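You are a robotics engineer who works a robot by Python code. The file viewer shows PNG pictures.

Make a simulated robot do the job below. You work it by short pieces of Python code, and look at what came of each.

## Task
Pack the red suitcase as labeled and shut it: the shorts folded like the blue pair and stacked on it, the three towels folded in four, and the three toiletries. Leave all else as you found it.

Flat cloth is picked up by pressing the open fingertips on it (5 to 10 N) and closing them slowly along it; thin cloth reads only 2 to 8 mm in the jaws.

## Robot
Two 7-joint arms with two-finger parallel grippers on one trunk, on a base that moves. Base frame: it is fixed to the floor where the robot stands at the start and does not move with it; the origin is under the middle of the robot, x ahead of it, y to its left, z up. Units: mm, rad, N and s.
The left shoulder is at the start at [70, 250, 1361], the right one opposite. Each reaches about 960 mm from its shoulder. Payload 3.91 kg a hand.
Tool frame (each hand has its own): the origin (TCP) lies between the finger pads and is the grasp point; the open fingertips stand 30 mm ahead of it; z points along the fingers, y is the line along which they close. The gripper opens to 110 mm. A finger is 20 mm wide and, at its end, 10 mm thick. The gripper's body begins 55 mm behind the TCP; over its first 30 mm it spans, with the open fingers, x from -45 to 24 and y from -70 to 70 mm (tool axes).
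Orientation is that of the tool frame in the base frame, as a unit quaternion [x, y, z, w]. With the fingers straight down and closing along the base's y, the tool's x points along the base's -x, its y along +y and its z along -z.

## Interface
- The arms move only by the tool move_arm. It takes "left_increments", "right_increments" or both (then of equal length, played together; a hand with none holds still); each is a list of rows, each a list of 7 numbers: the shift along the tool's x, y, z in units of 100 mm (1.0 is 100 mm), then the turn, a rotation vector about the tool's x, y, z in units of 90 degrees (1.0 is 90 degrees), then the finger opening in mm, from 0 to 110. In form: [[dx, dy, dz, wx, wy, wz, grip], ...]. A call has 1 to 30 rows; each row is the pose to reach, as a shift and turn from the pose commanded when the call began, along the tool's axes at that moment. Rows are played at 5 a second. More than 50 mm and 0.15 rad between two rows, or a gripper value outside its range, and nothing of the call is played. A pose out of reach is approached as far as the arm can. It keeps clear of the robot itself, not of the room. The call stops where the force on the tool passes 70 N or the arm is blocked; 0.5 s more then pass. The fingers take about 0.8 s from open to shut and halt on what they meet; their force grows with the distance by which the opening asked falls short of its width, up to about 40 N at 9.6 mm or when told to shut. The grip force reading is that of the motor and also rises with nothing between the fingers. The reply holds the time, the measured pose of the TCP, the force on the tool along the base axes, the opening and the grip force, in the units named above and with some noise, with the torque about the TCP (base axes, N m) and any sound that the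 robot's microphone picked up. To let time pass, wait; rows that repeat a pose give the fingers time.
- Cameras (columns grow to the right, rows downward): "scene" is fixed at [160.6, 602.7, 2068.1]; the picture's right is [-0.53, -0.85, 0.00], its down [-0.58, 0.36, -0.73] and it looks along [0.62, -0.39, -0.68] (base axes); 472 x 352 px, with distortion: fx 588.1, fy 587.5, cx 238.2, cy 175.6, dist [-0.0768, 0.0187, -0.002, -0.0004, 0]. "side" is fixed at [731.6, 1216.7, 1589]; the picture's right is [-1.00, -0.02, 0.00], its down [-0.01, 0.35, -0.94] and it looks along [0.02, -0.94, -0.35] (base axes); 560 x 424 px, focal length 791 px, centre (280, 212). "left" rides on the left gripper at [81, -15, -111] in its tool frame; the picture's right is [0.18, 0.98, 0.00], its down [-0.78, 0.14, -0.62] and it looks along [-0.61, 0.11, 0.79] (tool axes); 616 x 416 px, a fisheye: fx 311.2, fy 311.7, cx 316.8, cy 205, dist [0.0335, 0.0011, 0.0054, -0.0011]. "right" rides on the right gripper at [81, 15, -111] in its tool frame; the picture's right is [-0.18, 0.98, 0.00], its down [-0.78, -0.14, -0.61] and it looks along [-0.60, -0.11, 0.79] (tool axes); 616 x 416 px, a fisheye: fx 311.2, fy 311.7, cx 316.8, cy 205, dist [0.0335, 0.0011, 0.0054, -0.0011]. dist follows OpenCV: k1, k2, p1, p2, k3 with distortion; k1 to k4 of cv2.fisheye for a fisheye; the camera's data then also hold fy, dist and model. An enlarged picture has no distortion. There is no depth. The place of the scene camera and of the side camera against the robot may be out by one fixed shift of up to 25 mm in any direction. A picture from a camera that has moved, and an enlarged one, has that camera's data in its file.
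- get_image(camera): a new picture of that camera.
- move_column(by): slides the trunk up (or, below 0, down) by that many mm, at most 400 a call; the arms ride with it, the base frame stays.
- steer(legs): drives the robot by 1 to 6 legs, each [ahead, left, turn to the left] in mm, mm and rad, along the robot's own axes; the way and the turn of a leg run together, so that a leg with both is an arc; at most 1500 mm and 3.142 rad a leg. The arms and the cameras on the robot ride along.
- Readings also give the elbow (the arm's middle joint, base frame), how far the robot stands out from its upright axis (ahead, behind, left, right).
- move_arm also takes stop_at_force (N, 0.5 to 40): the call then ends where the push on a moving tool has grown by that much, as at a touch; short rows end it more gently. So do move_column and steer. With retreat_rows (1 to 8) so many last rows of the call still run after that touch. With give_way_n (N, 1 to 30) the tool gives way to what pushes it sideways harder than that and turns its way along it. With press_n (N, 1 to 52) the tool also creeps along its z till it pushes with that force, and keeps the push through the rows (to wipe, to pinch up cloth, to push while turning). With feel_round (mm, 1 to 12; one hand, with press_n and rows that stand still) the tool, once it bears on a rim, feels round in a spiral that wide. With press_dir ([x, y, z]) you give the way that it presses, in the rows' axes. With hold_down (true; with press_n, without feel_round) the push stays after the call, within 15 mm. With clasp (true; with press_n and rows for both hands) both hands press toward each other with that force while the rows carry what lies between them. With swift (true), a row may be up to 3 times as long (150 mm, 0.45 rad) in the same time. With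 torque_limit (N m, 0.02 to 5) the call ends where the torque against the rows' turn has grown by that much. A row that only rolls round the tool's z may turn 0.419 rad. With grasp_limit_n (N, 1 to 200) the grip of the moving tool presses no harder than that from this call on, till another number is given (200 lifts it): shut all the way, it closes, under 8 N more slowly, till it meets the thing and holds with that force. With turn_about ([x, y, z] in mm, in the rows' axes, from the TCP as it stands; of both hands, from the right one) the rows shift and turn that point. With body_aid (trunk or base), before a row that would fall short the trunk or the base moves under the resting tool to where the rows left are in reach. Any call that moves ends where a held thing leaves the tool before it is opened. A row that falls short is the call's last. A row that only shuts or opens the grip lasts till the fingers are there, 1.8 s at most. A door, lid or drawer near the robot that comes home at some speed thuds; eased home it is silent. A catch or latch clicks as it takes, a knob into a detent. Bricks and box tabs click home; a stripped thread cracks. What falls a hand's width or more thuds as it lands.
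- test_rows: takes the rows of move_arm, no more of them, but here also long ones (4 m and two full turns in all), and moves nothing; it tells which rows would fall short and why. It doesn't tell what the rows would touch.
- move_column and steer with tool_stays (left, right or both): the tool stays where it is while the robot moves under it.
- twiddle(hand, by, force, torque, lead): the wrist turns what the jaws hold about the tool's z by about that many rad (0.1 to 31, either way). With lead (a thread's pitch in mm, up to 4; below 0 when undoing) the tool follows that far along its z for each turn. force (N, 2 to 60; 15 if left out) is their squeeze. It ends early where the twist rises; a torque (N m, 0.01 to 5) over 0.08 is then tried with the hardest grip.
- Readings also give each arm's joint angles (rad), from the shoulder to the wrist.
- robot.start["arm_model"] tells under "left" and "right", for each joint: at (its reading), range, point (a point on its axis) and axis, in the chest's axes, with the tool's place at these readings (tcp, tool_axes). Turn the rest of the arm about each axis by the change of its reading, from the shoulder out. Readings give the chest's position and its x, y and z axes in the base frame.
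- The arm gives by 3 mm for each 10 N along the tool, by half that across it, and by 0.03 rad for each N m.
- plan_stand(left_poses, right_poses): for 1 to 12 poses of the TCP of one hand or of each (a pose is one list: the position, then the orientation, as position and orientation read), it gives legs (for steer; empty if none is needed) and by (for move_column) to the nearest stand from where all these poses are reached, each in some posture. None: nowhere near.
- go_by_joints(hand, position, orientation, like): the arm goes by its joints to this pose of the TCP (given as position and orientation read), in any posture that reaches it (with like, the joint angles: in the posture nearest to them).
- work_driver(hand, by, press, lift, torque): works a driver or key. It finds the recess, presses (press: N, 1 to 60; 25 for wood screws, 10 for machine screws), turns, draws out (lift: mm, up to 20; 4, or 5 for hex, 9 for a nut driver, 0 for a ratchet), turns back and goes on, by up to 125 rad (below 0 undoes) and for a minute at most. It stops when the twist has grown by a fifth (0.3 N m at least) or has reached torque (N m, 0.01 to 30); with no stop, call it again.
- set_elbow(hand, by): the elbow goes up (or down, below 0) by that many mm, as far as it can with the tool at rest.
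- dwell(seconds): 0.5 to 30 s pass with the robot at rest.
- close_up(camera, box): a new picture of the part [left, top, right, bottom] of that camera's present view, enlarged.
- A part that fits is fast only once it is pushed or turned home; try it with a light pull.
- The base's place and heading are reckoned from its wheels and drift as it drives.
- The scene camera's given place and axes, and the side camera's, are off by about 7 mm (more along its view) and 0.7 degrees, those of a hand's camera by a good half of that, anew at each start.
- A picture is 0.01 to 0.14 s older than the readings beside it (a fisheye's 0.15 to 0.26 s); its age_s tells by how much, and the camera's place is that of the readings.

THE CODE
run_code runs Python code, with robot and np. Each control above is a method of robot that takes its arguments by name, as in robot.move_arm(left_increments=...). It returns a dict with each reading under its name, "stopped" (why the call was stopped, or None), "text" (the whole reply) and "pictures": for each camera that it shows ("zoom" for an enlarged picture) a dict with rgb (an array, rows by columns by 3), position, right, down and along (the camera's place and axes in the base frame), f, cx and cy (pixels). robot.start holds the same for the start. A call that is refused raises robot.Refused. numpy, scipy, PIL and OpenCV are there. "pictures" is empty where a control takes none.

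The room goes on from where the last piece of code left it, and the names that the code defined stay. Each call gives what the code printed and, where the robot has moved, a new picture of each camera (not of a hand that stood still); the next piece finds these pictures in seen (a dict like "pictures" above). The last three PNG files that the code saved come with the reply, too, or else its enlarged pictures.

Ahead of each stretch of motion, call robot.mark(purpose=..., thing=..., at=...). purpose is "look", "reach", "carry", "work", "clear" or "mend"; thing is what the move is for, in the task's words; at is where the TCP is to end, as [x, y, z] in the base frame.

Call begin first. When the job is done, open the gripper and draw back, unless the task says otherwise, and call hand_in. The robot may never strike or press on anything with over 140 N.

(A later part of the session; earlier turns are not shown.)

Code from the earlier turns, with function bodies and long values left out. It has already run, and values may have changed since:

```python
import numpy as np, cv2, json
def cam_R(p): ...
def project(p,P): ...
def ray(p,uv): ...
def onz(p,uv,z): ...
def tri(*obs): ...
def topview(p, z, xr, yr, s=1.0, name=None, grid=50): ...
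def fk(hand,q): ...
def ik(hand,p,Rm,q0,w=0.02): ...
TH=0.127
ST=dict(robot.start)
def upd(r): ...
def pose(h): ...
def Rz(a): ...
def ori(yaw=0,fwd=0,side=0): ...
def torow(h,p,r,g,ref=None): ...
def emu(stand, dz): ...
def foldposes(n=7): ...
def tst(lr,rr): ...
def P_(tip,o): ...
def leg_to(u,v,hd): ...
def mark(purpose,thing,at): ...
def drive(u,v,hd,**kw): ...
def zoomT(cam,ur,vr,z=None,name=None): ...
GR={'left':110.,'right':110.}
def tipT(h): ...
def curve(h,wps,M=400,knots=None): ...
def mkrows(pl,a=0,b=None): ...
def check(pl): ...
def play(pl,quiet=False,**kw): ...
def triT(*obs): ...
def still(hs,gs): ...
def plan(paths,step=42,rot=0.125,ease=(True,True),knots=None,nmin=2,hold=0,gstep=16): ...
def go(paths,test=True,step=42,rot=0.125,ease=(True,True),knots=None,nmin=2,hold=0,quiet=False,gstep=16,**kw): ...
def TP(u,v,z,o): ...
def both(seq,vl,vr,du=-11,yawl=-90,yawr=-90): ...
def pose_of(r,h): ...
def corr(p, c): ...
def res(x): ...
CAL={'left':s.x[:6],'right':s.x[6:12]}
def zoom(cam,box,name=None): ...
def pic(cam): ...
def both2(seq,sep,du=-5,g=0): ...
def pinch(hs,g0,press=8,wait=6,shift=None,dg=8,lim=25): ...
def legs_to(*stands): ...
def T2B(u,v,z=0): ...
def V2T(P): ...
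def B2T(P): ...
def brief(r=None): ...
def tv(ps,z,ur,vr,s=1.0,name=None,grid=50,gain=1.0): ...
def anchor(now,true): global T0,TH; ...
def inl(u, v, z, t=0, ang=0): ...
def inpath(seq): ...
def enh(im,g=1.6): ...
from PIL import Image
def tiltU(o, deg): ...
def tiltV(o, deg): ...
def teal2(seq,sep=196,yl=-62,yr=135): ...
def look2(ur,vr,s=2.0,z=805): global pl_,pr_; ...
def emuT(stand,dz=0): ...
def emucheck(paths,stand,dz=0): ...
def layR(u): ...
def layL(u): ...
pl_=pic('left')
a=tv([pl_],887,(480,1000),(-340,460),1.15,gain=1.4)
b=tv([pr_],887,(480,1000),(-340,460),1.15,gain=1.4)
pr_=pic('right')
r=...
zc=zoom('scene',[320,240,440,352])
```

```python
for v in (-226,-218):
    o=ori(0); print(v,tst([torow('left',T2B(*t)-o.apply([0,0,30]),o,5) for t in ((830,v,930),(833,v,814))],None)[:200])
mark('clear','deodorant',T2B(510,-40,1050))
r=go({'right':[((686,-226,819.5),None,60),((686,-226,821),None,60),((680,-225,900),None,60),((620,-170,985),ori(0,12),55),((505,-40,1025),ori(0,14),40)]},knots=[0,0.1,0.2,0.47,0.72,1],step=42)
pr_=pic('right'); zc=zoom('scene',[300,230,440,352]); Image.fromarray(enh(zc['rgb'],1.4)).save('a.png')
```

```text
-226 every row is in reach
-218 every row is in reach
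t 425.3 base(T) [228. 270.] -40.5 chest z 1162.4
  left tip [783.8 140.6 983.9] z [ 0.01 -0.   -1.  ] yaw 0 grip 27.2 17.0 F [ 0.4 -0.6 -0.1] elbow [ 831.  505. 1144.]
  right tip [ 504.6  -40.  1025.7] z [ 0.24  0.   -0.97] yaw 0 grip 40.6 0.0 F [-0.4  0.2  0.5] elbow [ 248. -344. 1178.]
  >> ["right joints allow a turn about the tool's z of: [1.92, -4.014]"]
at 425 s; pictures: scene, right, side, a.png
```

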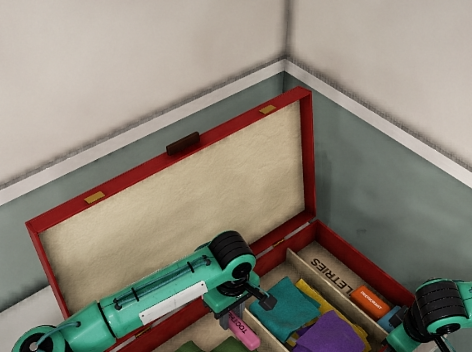

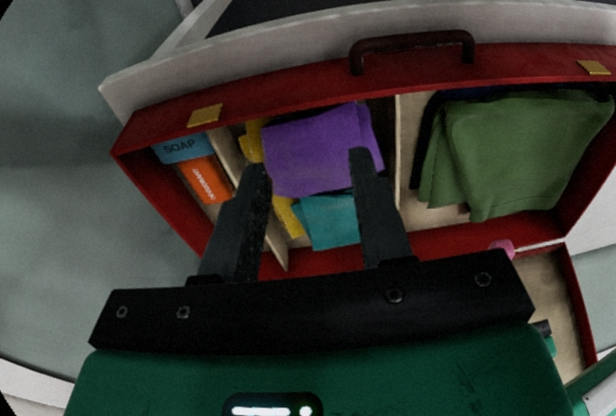

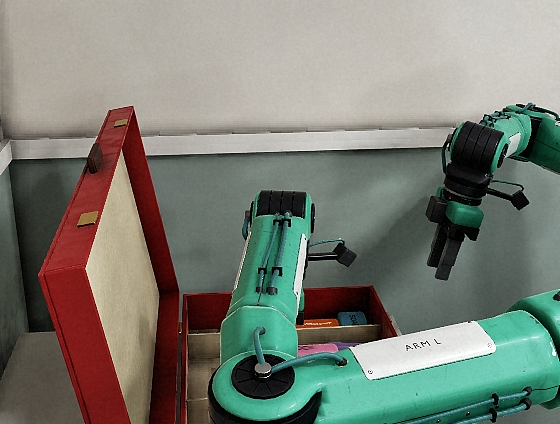

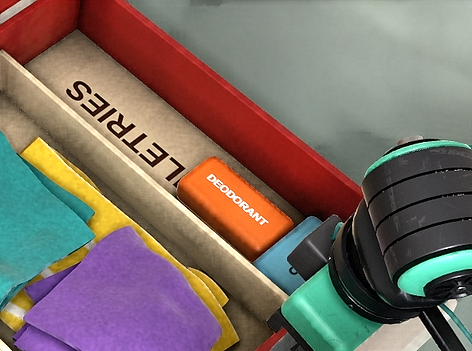

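```python
mark('carry','toothbrush',T2B(832,-224,846))
r=go({'left':[((815,-120,965),ori(0),None),((828,-222,915),ori(0),None)]},step=42)
pl_=pic('left')
Image.fromarray(enh(pl_['rgb'],1.5)).resize((1232,832)).save('a.png')
Image.fromarray(np.hstack([tv([pl_],z,(680,980),(-330,-120),2.8,grid=20,gain=1.5) for z in (812,840,888)])).save('b.png')
```

```text
t 428.6 base(T) [228. 270.] -40.5 chest z 1158.6
  left tip [ 828.7 -221.8  914.6] z [ 0.  0. -1.] yaw 0 grip 27.2 17.5 F [ 0.   0.1 -0.6] elbow [ 732.  140. 1131.]
  right tip [ 503.9  -41.4 1025.3] z [ 0.24  0.   -0.97] yaw 0 grip 40.6 0.1 F [-0.2  0.4  0.4] elbow [ 248. -344. 1176.]
  >> ["left joints allow a turn about the tool's z of: [4.363, -1.571]"]
at 429 s; pictures: scene, left, side, a.png, b.png
```

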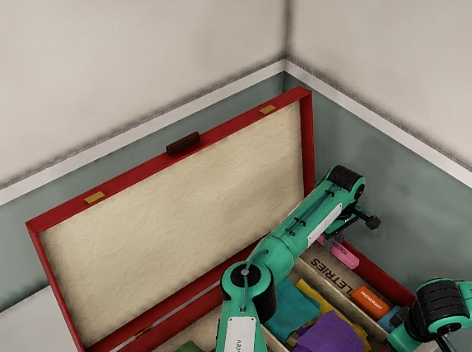

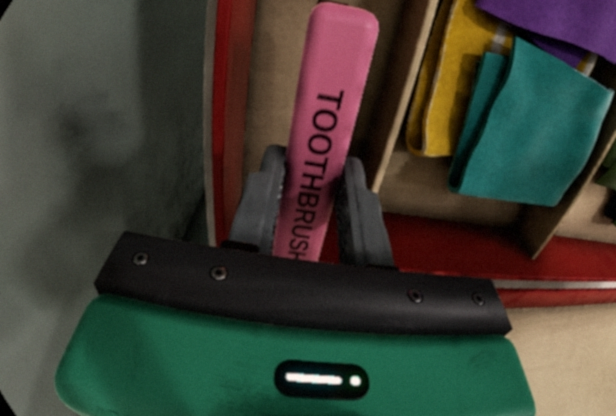

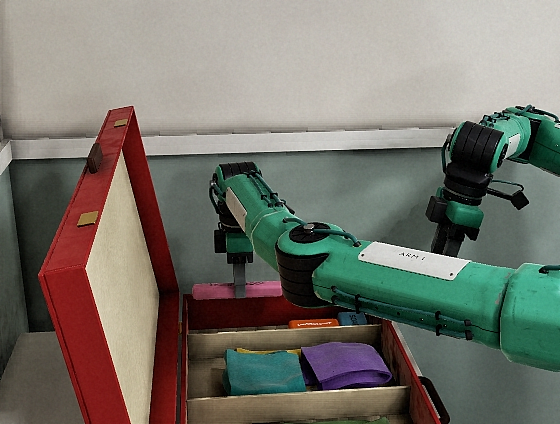

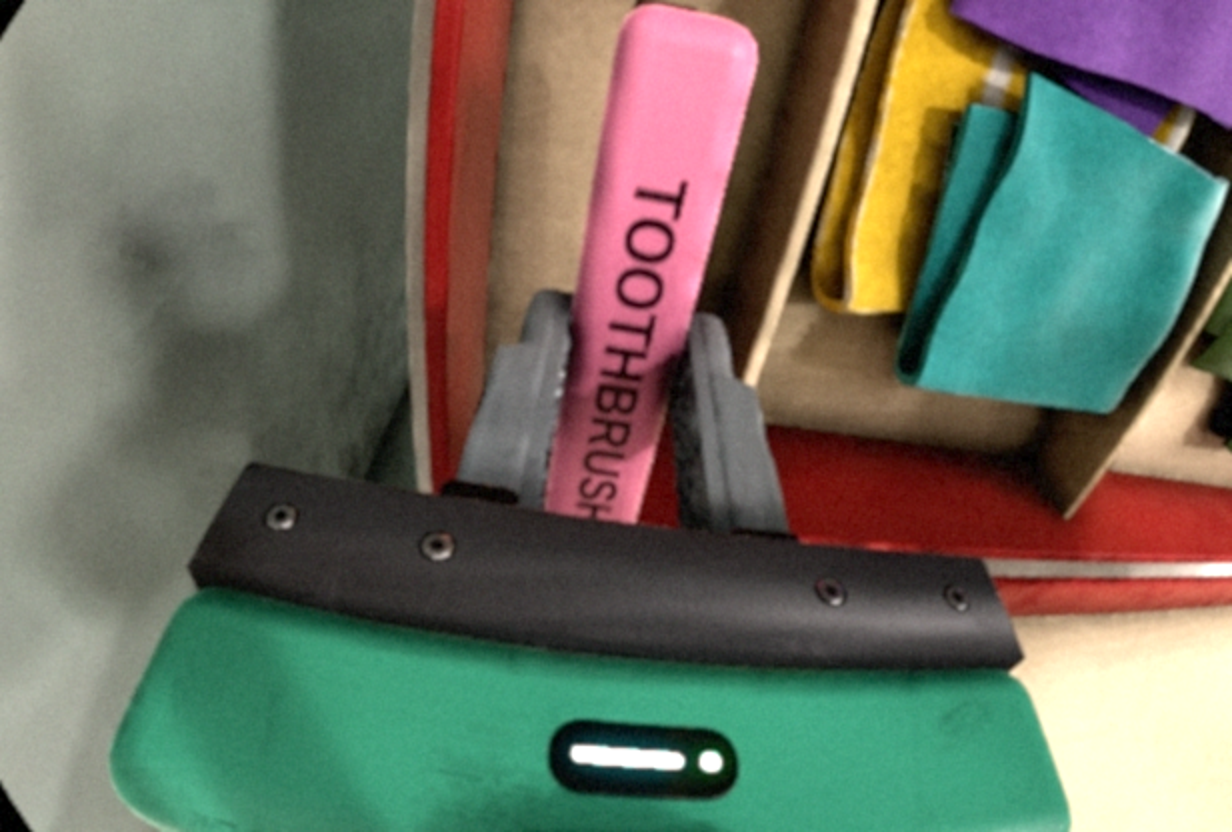

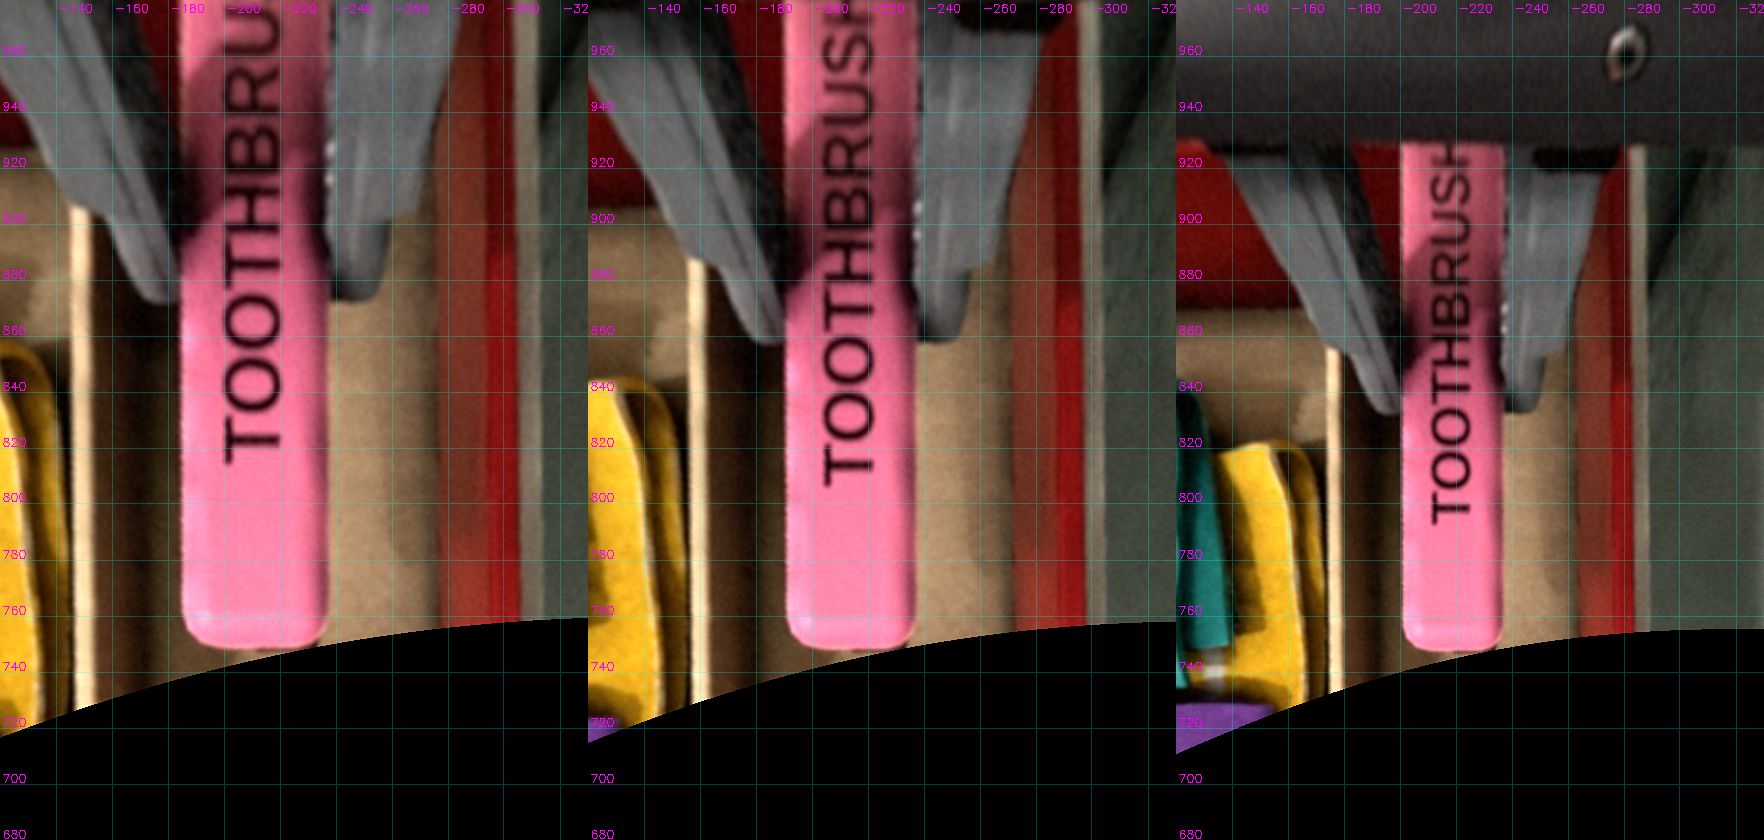

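```python
r=go({'left':[((832,-222,875),ori(0),None),((833,-222,826),ori(0),None)]},step=20)
r=go({'left':[((833,-222,812),ori(0),None)]},step=4,stop_at_force=4)
zs=zoom('side',[170,250,400,400]); Image.fromarray(enh(zs['rgb'],1.3)).save('a.png')
```

```text
t 430.3 base(T) [228. 270.] -40.5 chest z 1161.0
  left tip [ 832.5 -222.5  825.7] z [ 0.   -0.01 -1.  ] yaw 0 grip 27.2 17.8 F [-0.  -0.3 -0.1] elbow [ 720.  135. 1089.]
  right tip [ 503.8  -41.6 1025.3] z [ 0.24  0.   -0.97] yaw 0 grip 40.6 0.0 F [-0.4  0.5  0.4] elbow [ 248. -344. 1177.]
  >> ["left joints allow a turn about the tool's z of: [4.189, -1.745]"]
STOPPED: stopped in row 5 (left hand): the force on the tool changed by as much as was asked; the commanded pose now lies on the row's line, as far along as the tool got
t 431.9 base(T) [228. 270.] -40.5 chest z 1161.0
  left tip [ 833.  -222.4  816.4] z [-0.  0. -1.] yaw 0 grip 27.2 17.7 F [0.3 0.1 1.1] elbow [ 713.  130. 1084.]
  right tip [ 503.9  -41.4 1025.2] z [ 0.24  0.   -0.97] yaw 0 grip 40.6 0.1 F [-0.5  0.5  0.3] elbow [ 248. -344. 1177.]
  >> ["left joints allow a turn about the tool's z of: [4.189, -1.745]", "stopped in row 5 (left hand): the force on the tool changed by as much as was asked; the commanded pose now lies on the row's line, as far along as the tool got"]
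at 432 s; pictures: scene, left, side, a.png
```

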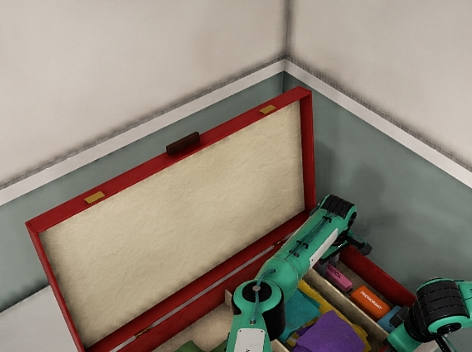

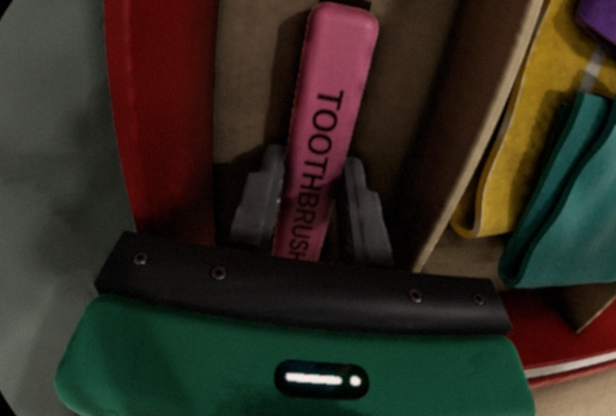

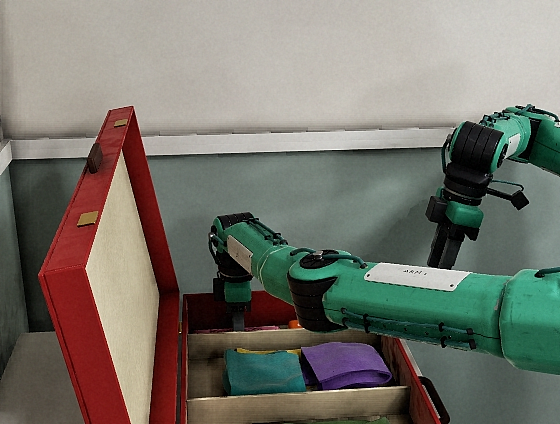

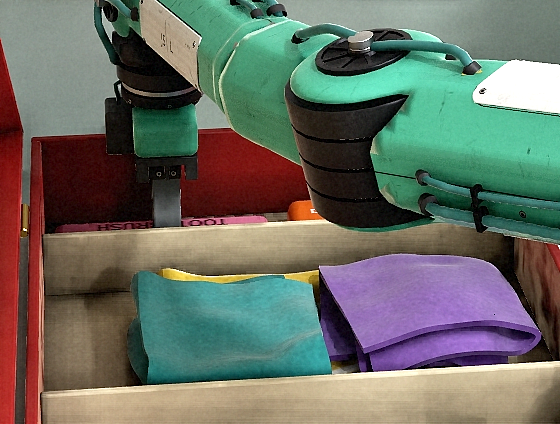

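```python
zs=zoom('side',[60,120,140,200]); zc=zoom('scene',[150,115,215,175]); zs2=zoom('side',[150,270,230,350]); zc2=zoom('scene',[255,205,335,265])
Image.fromarray(np.hstack([cv2.resize(enh(z['rgb'],1.3),(z['rgb'].shape[1],z['rgb'].shape[0])) for z in (zs,zs2)])).save('a.png')
Image.fromarray(enh(zc['rgb'],1.3)).save('b.png')
print([z['rgb'].shape for z in (zs,zs2,zc,zc2)], CAL.keys())
ps=pic('scene'); pd=pic('side')
Image.fromarray(np.vstack([cv2.resize(ps['rgb'],None,fx=2.5,fy=2.5,interpolation=cv2.INTER_CUBIC)[:, :1180],cv2.resize(pd['rgb'],None,fx=2.5,fy=2.5,interpolation=cv2.INTER_CUBIC)[200:, :1180]])).save('c.png')
```

```text
[(424, 560, 3), (424, 560, 3), (351, 472, 3), (351, 472, 3)] dict_keys(['left', 'right'])
at 432 s; pictures: a.png, b.png, c.png
```

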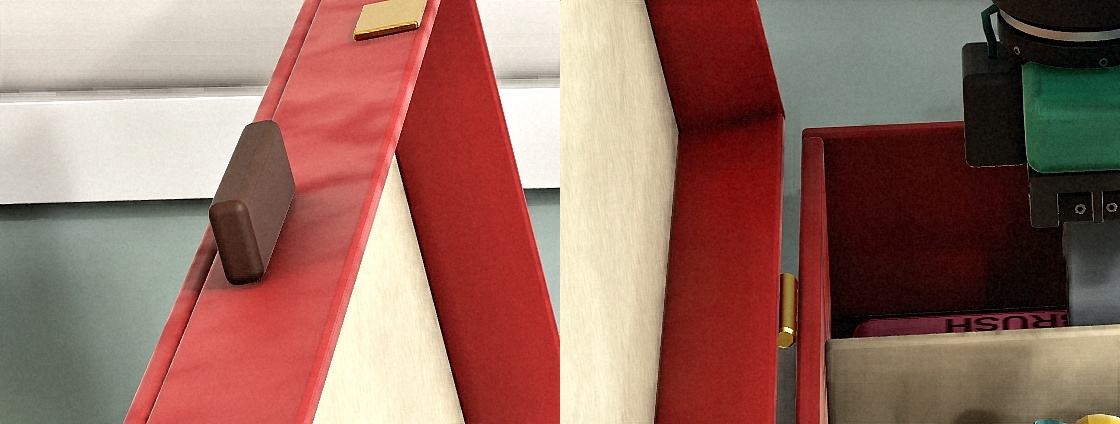

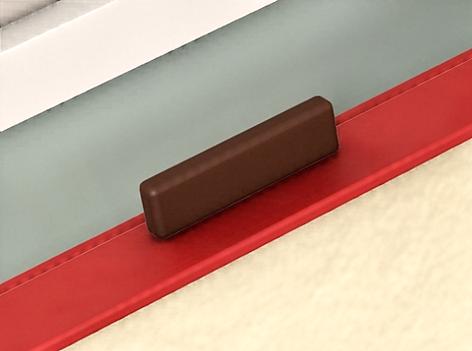

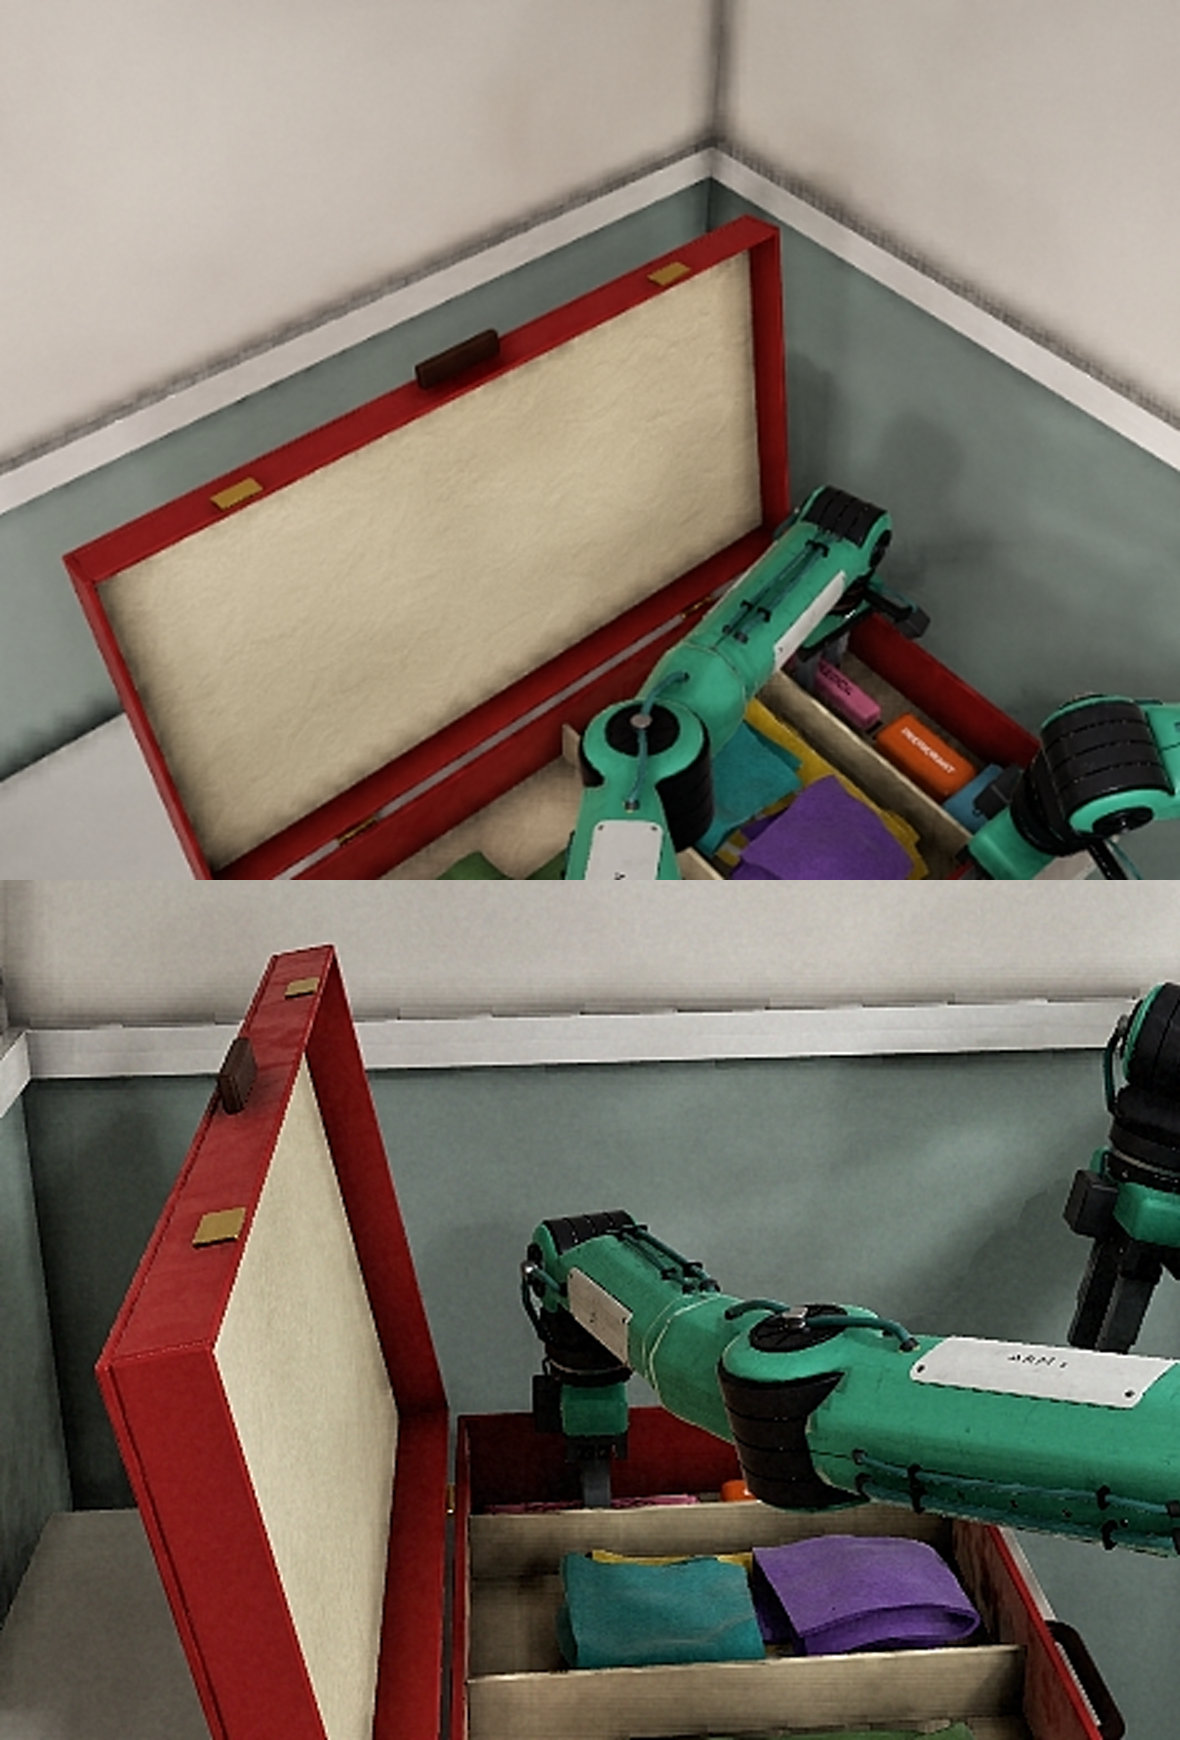

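```python
o5=lambda x,y:((x+0.5)/2.5-0.5,(y+0.5)/2.5-0.5); s5=lambda x,y:o5(x,y-680)
pts={'rimR':((ps,o5(779,227)),(pd,s5(333,945))),'outR':((ps,o5(748,214)),(pd,s5(273,957))),'rimL':((ps,o5(85,579)),(pd,s5(212,1352))),'outL':((ps,o5(63,558)),(pd,s5(96,1367))),
'RR':((ps,(318.2,219.8)),(pd,s5(457,1415))),'FR':((ps,(430.2,308.8)),(pd,(372.3,285.8))),
'tabLtop':((zc,(146,186)),(zs,(227,203))),'tabRtop':((zc,(325,99)),(zs,(263,122))),'tabLbot':((zc,(156,236)),(zs,(245,282))),
'hingeR':((ps,(278.3,242.2)),(zs2,(227.5,307))),'div2R':((ps,(287.3,248.3)),(zs2,(268,340))),'div1R':((ps,(225.5,289.8)),(pd,s5(468,1683)))}
W={}
for k,ob in pts.items():
    X,e=tri(*ob); W[k]=X; print(k,X.round(1),e)
ev=W['rimL']-W['rimR']; ev[2]=0; ev/=np.linalg.norm(ev); eu=np.array([ev[1],-ev[0],0])
def loc(X): d=X-W['RR']; return np.array([d@eu+934,d@ev-286,d[2]+888])
for k in W: print(k,loc(W[k]).round(1))
```

```text
rimR [1022.3 -142.3 1278.7] [2.1, 2.1]
outR [1064.1 -138.2 1270.6] [1.8, 1.8]
rimL [ 933.   544.8 1282.4] [4.5, 4.5]
outL [ 972.9  551.  1276. ] [1.0, 1.0]
RR [ 948.4 -147.   907.2] [2.5, 2.5]
FR [ 580.5 -196.4  905. ] [1.7, 1.7]
tabLtop [1000.2  242.2 1297.4] [1.9, 1.9]
tabRtop [1009.9  165.8 1296.5] [1.9, 1.9]
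tabLbot [ 997.4  241.8 1276.8] [1.6, 1.6]
hingeR [935.   -7.6 911.9] [0.2, 0.2]
div2R [924.5 -29.9 886. ] [1.3, 1.3]
div1R [899.1 173.7 883.5] [0.8, 0.8]
rimR [1007.9 -290.9 1259.5]
outR [1049.9 -292.2 1251.4]
rimL [1007.9  402.  1263.2]
outL [1048.3  403.  1256.8]
RR [ 934. -286.  888.]
FR [ 562.8 -287.6  885.8]
tabLtop [1035.5   93.3 1278.2]
tabRtop [1035.3   16.3 1277.3]
tabLbot [1032.7   93.2 1257.6]
hingeR [ 938.7 -146.   892.7]
div2R [ 925.4 -166.8  866.8]
div1R [926.4  38.4 864.3]
at 432 s; pictures: none, as the robot has not moved
```

```python
HU,HZ=938.7,890.
def lidpose(th,r=380,n=25,v=55,a=30,back=0):
    t=np.radians(th); o=tiltU(ori(-90,a),90-th)
    p=np.array([HU-r*np.cos(t)+n*np.sin(t),v,HZ+r*np.sin(t)+n*np.cos(t)])-back*V2T(o.apply([0,0,1]))
    return tuple(p),o
park=((385,-185,965),ori(20,35),40)
for a in (0,20,30,40,50):
    ws=[((833,-222,900),ori(0),36),((800,-80,1080),ori(-35,10),36),((860,80,1290),tiltU(ori(-80,a),-5),36),(*lidpose(100.6,a=a,back=45),36)]+[(*lidpose(th,a=a),10) for th in (100.6,90,80,70,60,50,40,30,20,10,0)]+[(*lidpose(0,a=a,back=50),25)]
    rr=[torow('right',T2B(*park[0])-park[1].apply([0,0,30]),park[1],40)]*len(ws)
    print(a,tst([torow('left',T2B(*t)-o.apply([0,0,30]),o,g) for t,o,g in ws],rr)[:400])
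```

```text
0 left hand would fall short: row 4, 5, 13, 14, 15, 16 (row 4: joint 3, 6 at its end (1 is at the shoulder); short by 57.0 mm and 0.07 rad; another posture of the arm reaches the last pose)
20 left hand would fall short: row 14, 15, 16 (row 14: the arm would meet the robot's body; short by 22.0 mm and 0.052 rad; another posture of the arm reaches the last pose)
30 left hand would fall short: row 12, 13, 14, 15, 16 (row 12: joint 4 at its end (1 is at the shoulder); short by 64.0 mm and 0.175 rad; another posture of the arm reaches the last pose)
40 left hand would fall short: row 11, 12, 13, 14, 15, 16 (row 11: joint 4 at its end (1 is at the shoulder); short by 29.0 mm and 0.07 rad; another posture of the arm reaches the last pose)
50 left hand would fall short: row 11, 12, 13, 14, 15, 16 (row 11: joint 4 at its end (1 is at the shoulder); short by 48.0 mm and 0.14 rad; another posture of the arm reaches the last pose)
at 432 s; pictures: scene, side
```

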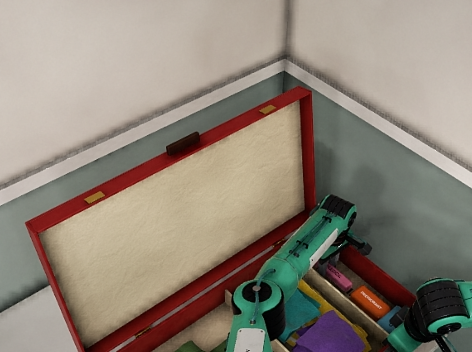

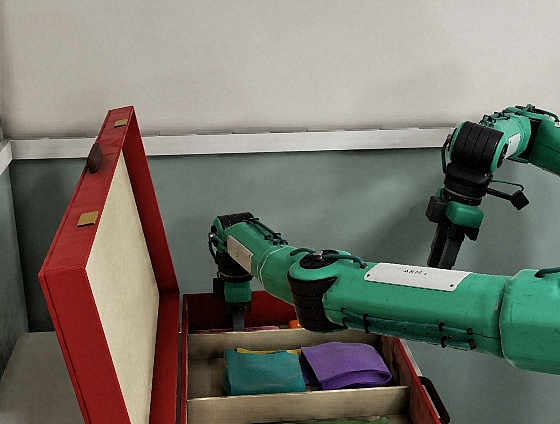

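```python
def arcws(a,ths=(100.6,90,80,70,60,50,40,30,20,10,0),v=55):
    return [((850,80,1290),tiltU(ori(-80,a),-5),36),(*lidpose(100.6,a=a,back=45,v=v),36)]+[(*lidpose(th,a=a,v=v),10) for th in ths]+[(*lidpose(0,a=a,back=50,v=v),25)]
x,y,h=ST['robot x, y, heading']; cur=(*B2T([x,y,0])[:2],np.degrees(h-TH))
for dz in (100,200,300):
    for a in (10,20,30,40):
        ws=arcws(a); pk=((385,-185,965+dz),park[1],40)
        print(dz,a,emucheck({'left':ws,'right':[pk]*len(ws)},cur,dz)[:210])
```

```text
100 10 left hand would fall short: row 12, 13, 14 (row 12: joint 2, 6 at its end (1 is at the shoulder); short by 36.0 mm and 0.087 rad; another posture of the arm reaches the last pose)
100 20 left hand would fall short: row 12, 13, 14 (row 12: the arm would meet the robot's body; short by 40.0 mm and 0.122 rad; another posture of the arm reaches the last pose)
100 30 left hand would fall short: row 9, 10, 11, 12, 13, 14 (row 9: joint 4 at its end (1 is at the shoulder); short by 40.0 mm and 0.122 rad; another posture of the arm reaches the last pose)
100 40 left hand would fall short: row 9, 10, 11, 12, 13, 14 (row 9: joint 4 at its end (1 is at the shoulder); short by 70.0 mm and 0.192 rad; another posture of the arm reaches the last pose)
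200 10 left hand would fall short: row 12, 13, 14 (row 12: joint 2, 3, 6 at its end (1 is at the shoulder); short by 44.0 mm and 0.122 rad; another posture of the arm reaches the last pose)
200 20 left hand would fall short: row 12, 13, 14 (row 12: joint 2, 3, 6 at its end (1 is at the shoulder); short by 56.0 mm and 0.157 rad; another posture of the arm reaches the last pose)
200 30 left hand would fall short: row 9, 10 (row 9: joint 4 at its end (1 is at the shoulder); short by 43.0 mm and 0.122 rad; another posture of the arm reaches the last pose)
200 40 left hand would fall short: row 8, 9, 10, 11, 12, 13, 14 (row 8: joint 4 at its end (1 is at the shoulder); short by 9.0 mm and 0.017 rad; another posture of the arm reaches the last pose)
300 10 left hand would fall short: row 11, 12, 13, 14 (row 11: joint 3, 6 at its end (1 is at the shoulder); short by 5.0 mm and 0.017 rad; another posture of the arm reaches the last pose)
300 20 every row is in reach
300 30 every row is in reach
300 40 every row is in reach
at 432 s; pictures: scene, side
```

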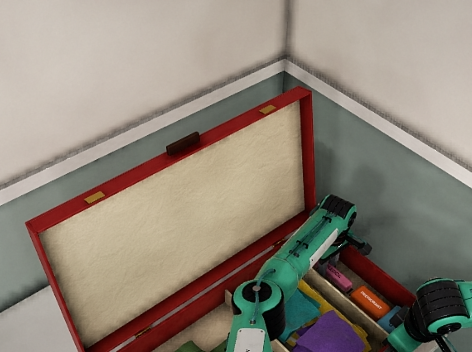

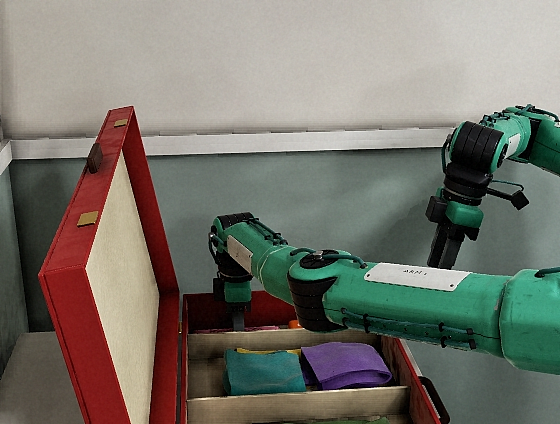

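```python
print(robot.start['text'][:1500]); print([k for k in ST if k!='pictures'])
for st in [cur,(180,300,-38),(150,330,-35),(170,350,-25),(190,280,-15),(170,420,-40)]:
  for dz in (0,150,250,350):
    out=[]
    for a in (20,30,40):
        ws=arcws(a); t=emucheck({'left':ws},st,dz)
        out.append('OK' if 'every row' in t else t[t.find('row'):t.find('(')][:28])
    print(np.round(st),dz,out)
```

```text
time: 0.0
left_position: [554.7, 379.9, 1233.9]
left_orientation: [-0.004, 1.0, -0.003, 0.003]
left_wrist_force: [0.0, 0.0, 0.0]
left_ft_torque: [0.0, 0.0, 0.0]
left_grip_width: 110.1
left_gripper_force: 0.2
left_joint angles: [1.429, 1.11, -1.216, 1.836, 1.567, -1.798, 0.721]
left_elbow: [263.9, 600.0, 1340.1]
right_position: [488.0, -108.8, 1251.8]
right_orientation: [-0.001, 1.0, 0.004, 0.003]
right_wrist_force: [0.0, 0.0, 0.0]
right_ft_torque: [0.0, 0.0, 0.0]
right_grip_width: 110.1
right_gripper_force: 0.0
right_joint angles: [2.538, 0.264, -2.513, 2.026, 2.41, -0.855, 0.96]
right_elbow: [304.0, -342.8, 1672.0]
trunk travel left (down, up): [-796.0, 144.0]
robot x, y, heading: [-1.9, -0.9, 0.002]
stands out: [610.0, 290.0, 680.0, 420.0]
chest position: [4.8, 1.5, 1360.6]
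chest axes: [[1.0, 0.0, -0.0035], [0.0, 1.0, -0.0012], [0.0035, 0.0012, 1.0]]
['stopped', 'text', 'time', 'left_position', 'left_orientation', 'left_wrist_force', 'left_ft_torque', 'left_grip_width', 'left_gripper_force', 'left_joint angles', 'left_elbow', 'right_position', 'right_orientation', 'right_wrist_force', 'right_ft_torque', 'right_grip_width', 'right_gripper_force', 'right_joint angles', 'right_elbow', 'trunk travel left (down, up)', 'robot x, y, heading', 'stands out', 'chest position', 'chest axes', 'arm_model', "left joints allow a turn about the tool's z of", "right joints allow a turn about the tool's z of", 'left_mean force', 'right_mean force', 'stopped in row 3 (left hand)', 'left_still pressing with', 'stopped in row 2 (right hand)', 'stopped in row 6 (left hand)', 'stopped in row 8 (right hand)', 'stopped in row 5 (left hand)']
[228. 270. -40.] 0 ['row 12, 13, 14 ', 'row 10, 11, 12, 13, 14 ', 'row 9, 10, 11, 12, 13, 14 ']
[228. 270. -40.] 150 ['row 12, 13, 14 ', 'row 9, 10, 11, 12, 13, 14 ', 'row 8, 9, 10, 11, 12, 13, 14']
[228. 270. -40.] 250 ['row 11, 12, 13, 14 ', 'OK', 'row 9 ']
[228. 270. -40.] 350 ['OK', 'OK', 'OK']
[180 300 -38] 0 ['row 2, 3, 13, 14 ', 'row 2, 3, 13, 14 ', 'row 2, 10, 11, 12, 13, 14 ']
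[180 300 -38] 150 ['row 2, 12, 13, 14 ', 'OK', 'OK']
[180 300 -38] 250 ['OK', 'OK', 'OK']
[180 300 -38] 350 ['OK', 'OK', 'OK']
[150 330 -35] 0 ['row 2, 3, 4, 11, 12, 13, 14 ', 'row 2, 3, 4, 13, 14 ', 'row 2, 3, 4 ']
[150 330 -35] 150 ['row 2, 3, 4, 10, 11, 12, 13,', 'row 2, 3 ', 'row 2, 3 ']
[150 330 -35] 250 ['row 2, 3 ', 'row 2, 3 ', 'row 3 ']
[150 330 -35] 350 ['row 2, 3 ', 'row 2, 3 ', 'row 3 ']
[170 350 -25] 0 ['row 2, 3, 4, 5, 9, 10, 11, 1', 'row 2, 3, 4, 9, 10, 11, 12, ', 'row 2, 3, 4, 10, 11, 12, 13,']
[170 350 -25] 150 ['row 2, 3, 4, 9, 10, 11, 12, ', 'row 2, 3, 4, 9, 10, 11, 12, ', 'row 2, 3, 9, 10, 11, 12, 13,']
[170 350 -25] 250 ['row 2, 3, 4, 8, 9, 10, 11, 1', 'row 2, 3, 4, 9, 10, 11, 12, ', 'row 2, 3 ']
[170 350 -25] 350 ['row 2, 3, 4, 13 ', 'row 2, 3, 4 ', 'row 2, 3 ']
[190 280 -15] 0 ['row 2, 3, 4, 9, 10, 11, 12, ', 'row 2, 3, 4, 9, 10, 11, 12, ', 'row 2, 3, 4, 9, 10, 11, 12, ']
[190 280 -15] 150 ['row 2, 3, 4, 8, 9, 10, 11, 1', 'row 2, 3, 4, 8, 9, 10, 11, 1', 'row 2, 3, 9, 10, 11, 12, 13,']
[190 280 -15] 250 ['row 2, 3, 4, 8, 9, 10, 11, 1', 'row 2, 3, 8, 9, 10, 11, 12, ', 'row 2, 3, 9, 10, 11, 12, 13,']
[190 280 -15] 350 ['row 2, 3, 4, 8, 9, 10, 11, 1', 'row 2, 3 ', 'row 2, 3 ']
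[170 420 -40] 0 ['row 2, 3, 4, 10, 11, 12, 13,', 'row 2, 3, 4, 10, 11, 12, 13,', 'row 2, 3, 4, 11, 12, 13, 14 ']
[170 420 -40] 150 ['row 2, 3, 4, 9, 10, 11, 12, ', 'row 2, 3, 10, 11, 12, 13, 14', 'row 2, 3 ']
[170 420 -40] 250 ['row 2, 3, 10, 11, 12, 13, 14', 'row 2, 3 ', 'row 3 ']
[170 420 -40] 350 ['row 2, 3, 14 ', 'row 2, 3 ', 'row 3 ']
at 432 s; pictures: scene, side
```

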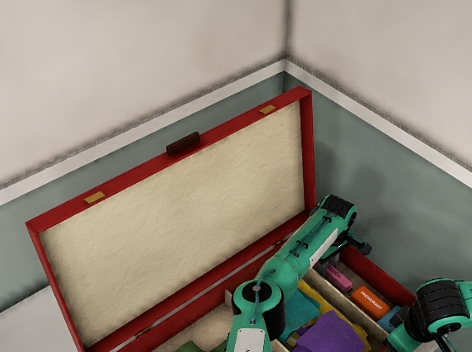

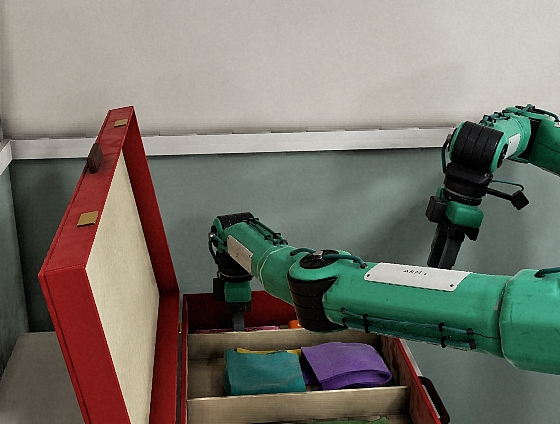

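```python
mark('clear','toothbrush',T2B(833,-222,1171))
r=upd(robot.move_arm(**still(['left'],[37,37]))); GR['left']=37.
r=upd(robot.move_column(by=325)); brief(r)
LA=pic('left'); RA=pic('right'); zc=zoom('scene',[215,215,440,352])
Image.fromarray(np.hstack([enh(LA['rgb'],1.3),enh(RA['rgb'],1.3)])).resize((1848,624)).save('a.png')
Image.fromarray(cv2.resize(enh(zc['rgb'],1.3),None,fx=2,fy=2)).save('b.png')
```

```text
t 437.3 base(T) [228. 270.] -40.5 chest z 1487.6
  left tip [ 834.  -222.6 1140.3] z [-0.01  0.   -1.  ] yaw 0 grip 37.1 0.0 F [ 0.2  0.1 -0.2] elbow [ 713.  131. 1409.]
  right tip [ 503.7  -42.1 1349.1] z [ 0.24  0.   -0.97] yaw 0 grip 40.6 0.1 F [-0.3  0.4  0.2] elbow [ 248. -344. 1501.]
at 437 s; pictures: scene, right, left, side, a.png, b.png
```

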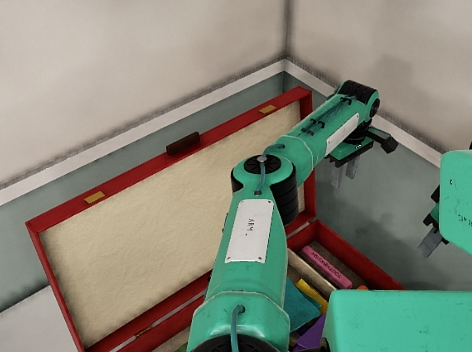

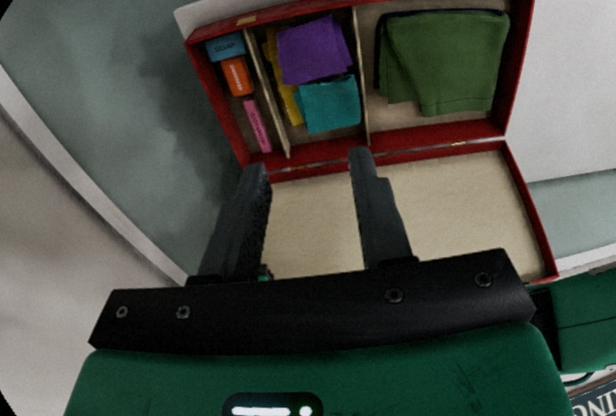

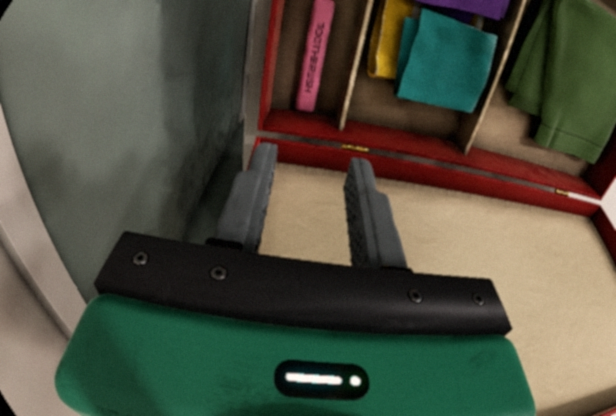

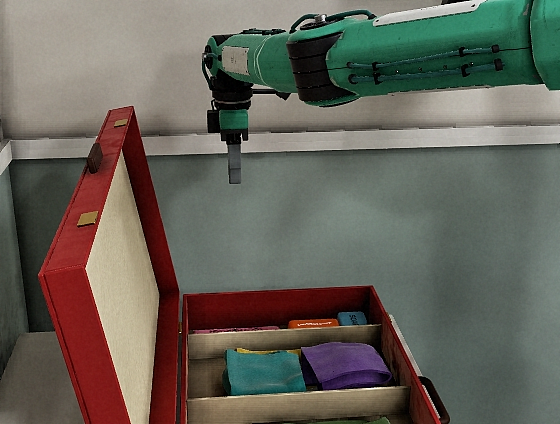

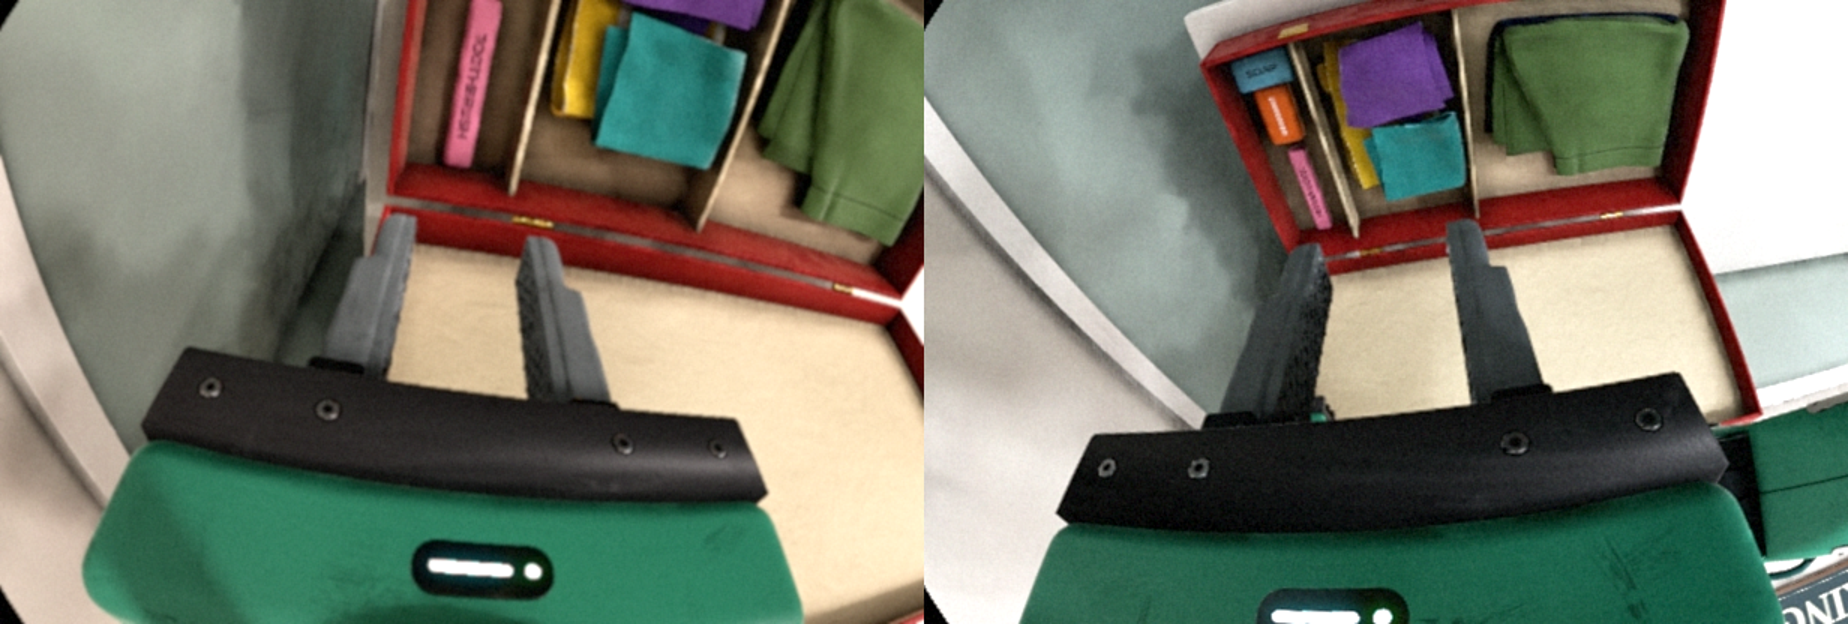

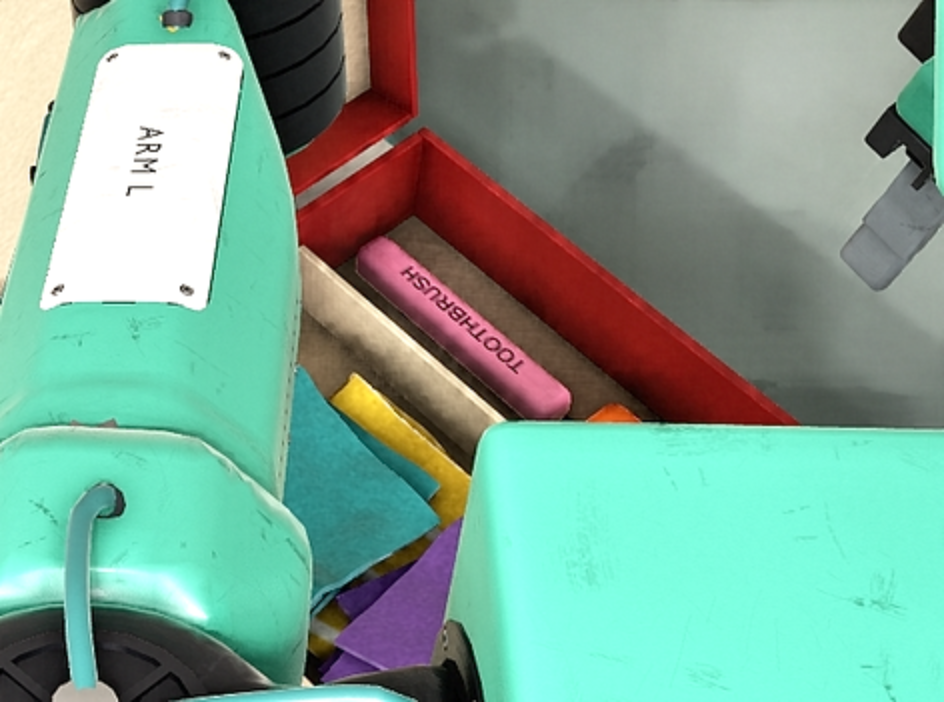

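```python
zA=zoom('right',[190,0,380,170]); zB=zoom('right',[355,0,525,150])
Image.fromarray(np.hstack([cv2.resize(enh(z['rgb'],1.7),(900,900),interpolation=cv2.INTER_CUBIC) for z in (zA,zB)])).save('a.png')
hs=[zoom('left',[335,128,375,168]),zoom('right',[280,150,316,186]),zoom('left',[545,174,581,210]),zoom('right',[440,126,476,162])]
Image.fromarray(np.hstack([cv2.resize(enh(z['rgb'],1.6),(308,308)) for z in hs])).save('b.png')
print([z['rgb'].shape for z in hs])
print(triT((LA,(355,148)),(RA,(297,168))),triT((LA,(562.5,192)),(RA,(458,143.5))))
```

```text
[(616, 616, 3), (616, 616, 3), (616, 616, 3), (616, 616, 3)]
(array([ 939. , -144.1,  892.9]), [1.9, 1.9]) (array([935.9, 276.8, 890. ]), [3.5, 3.5])
at 437 s; pictures: a.png, b.png
```

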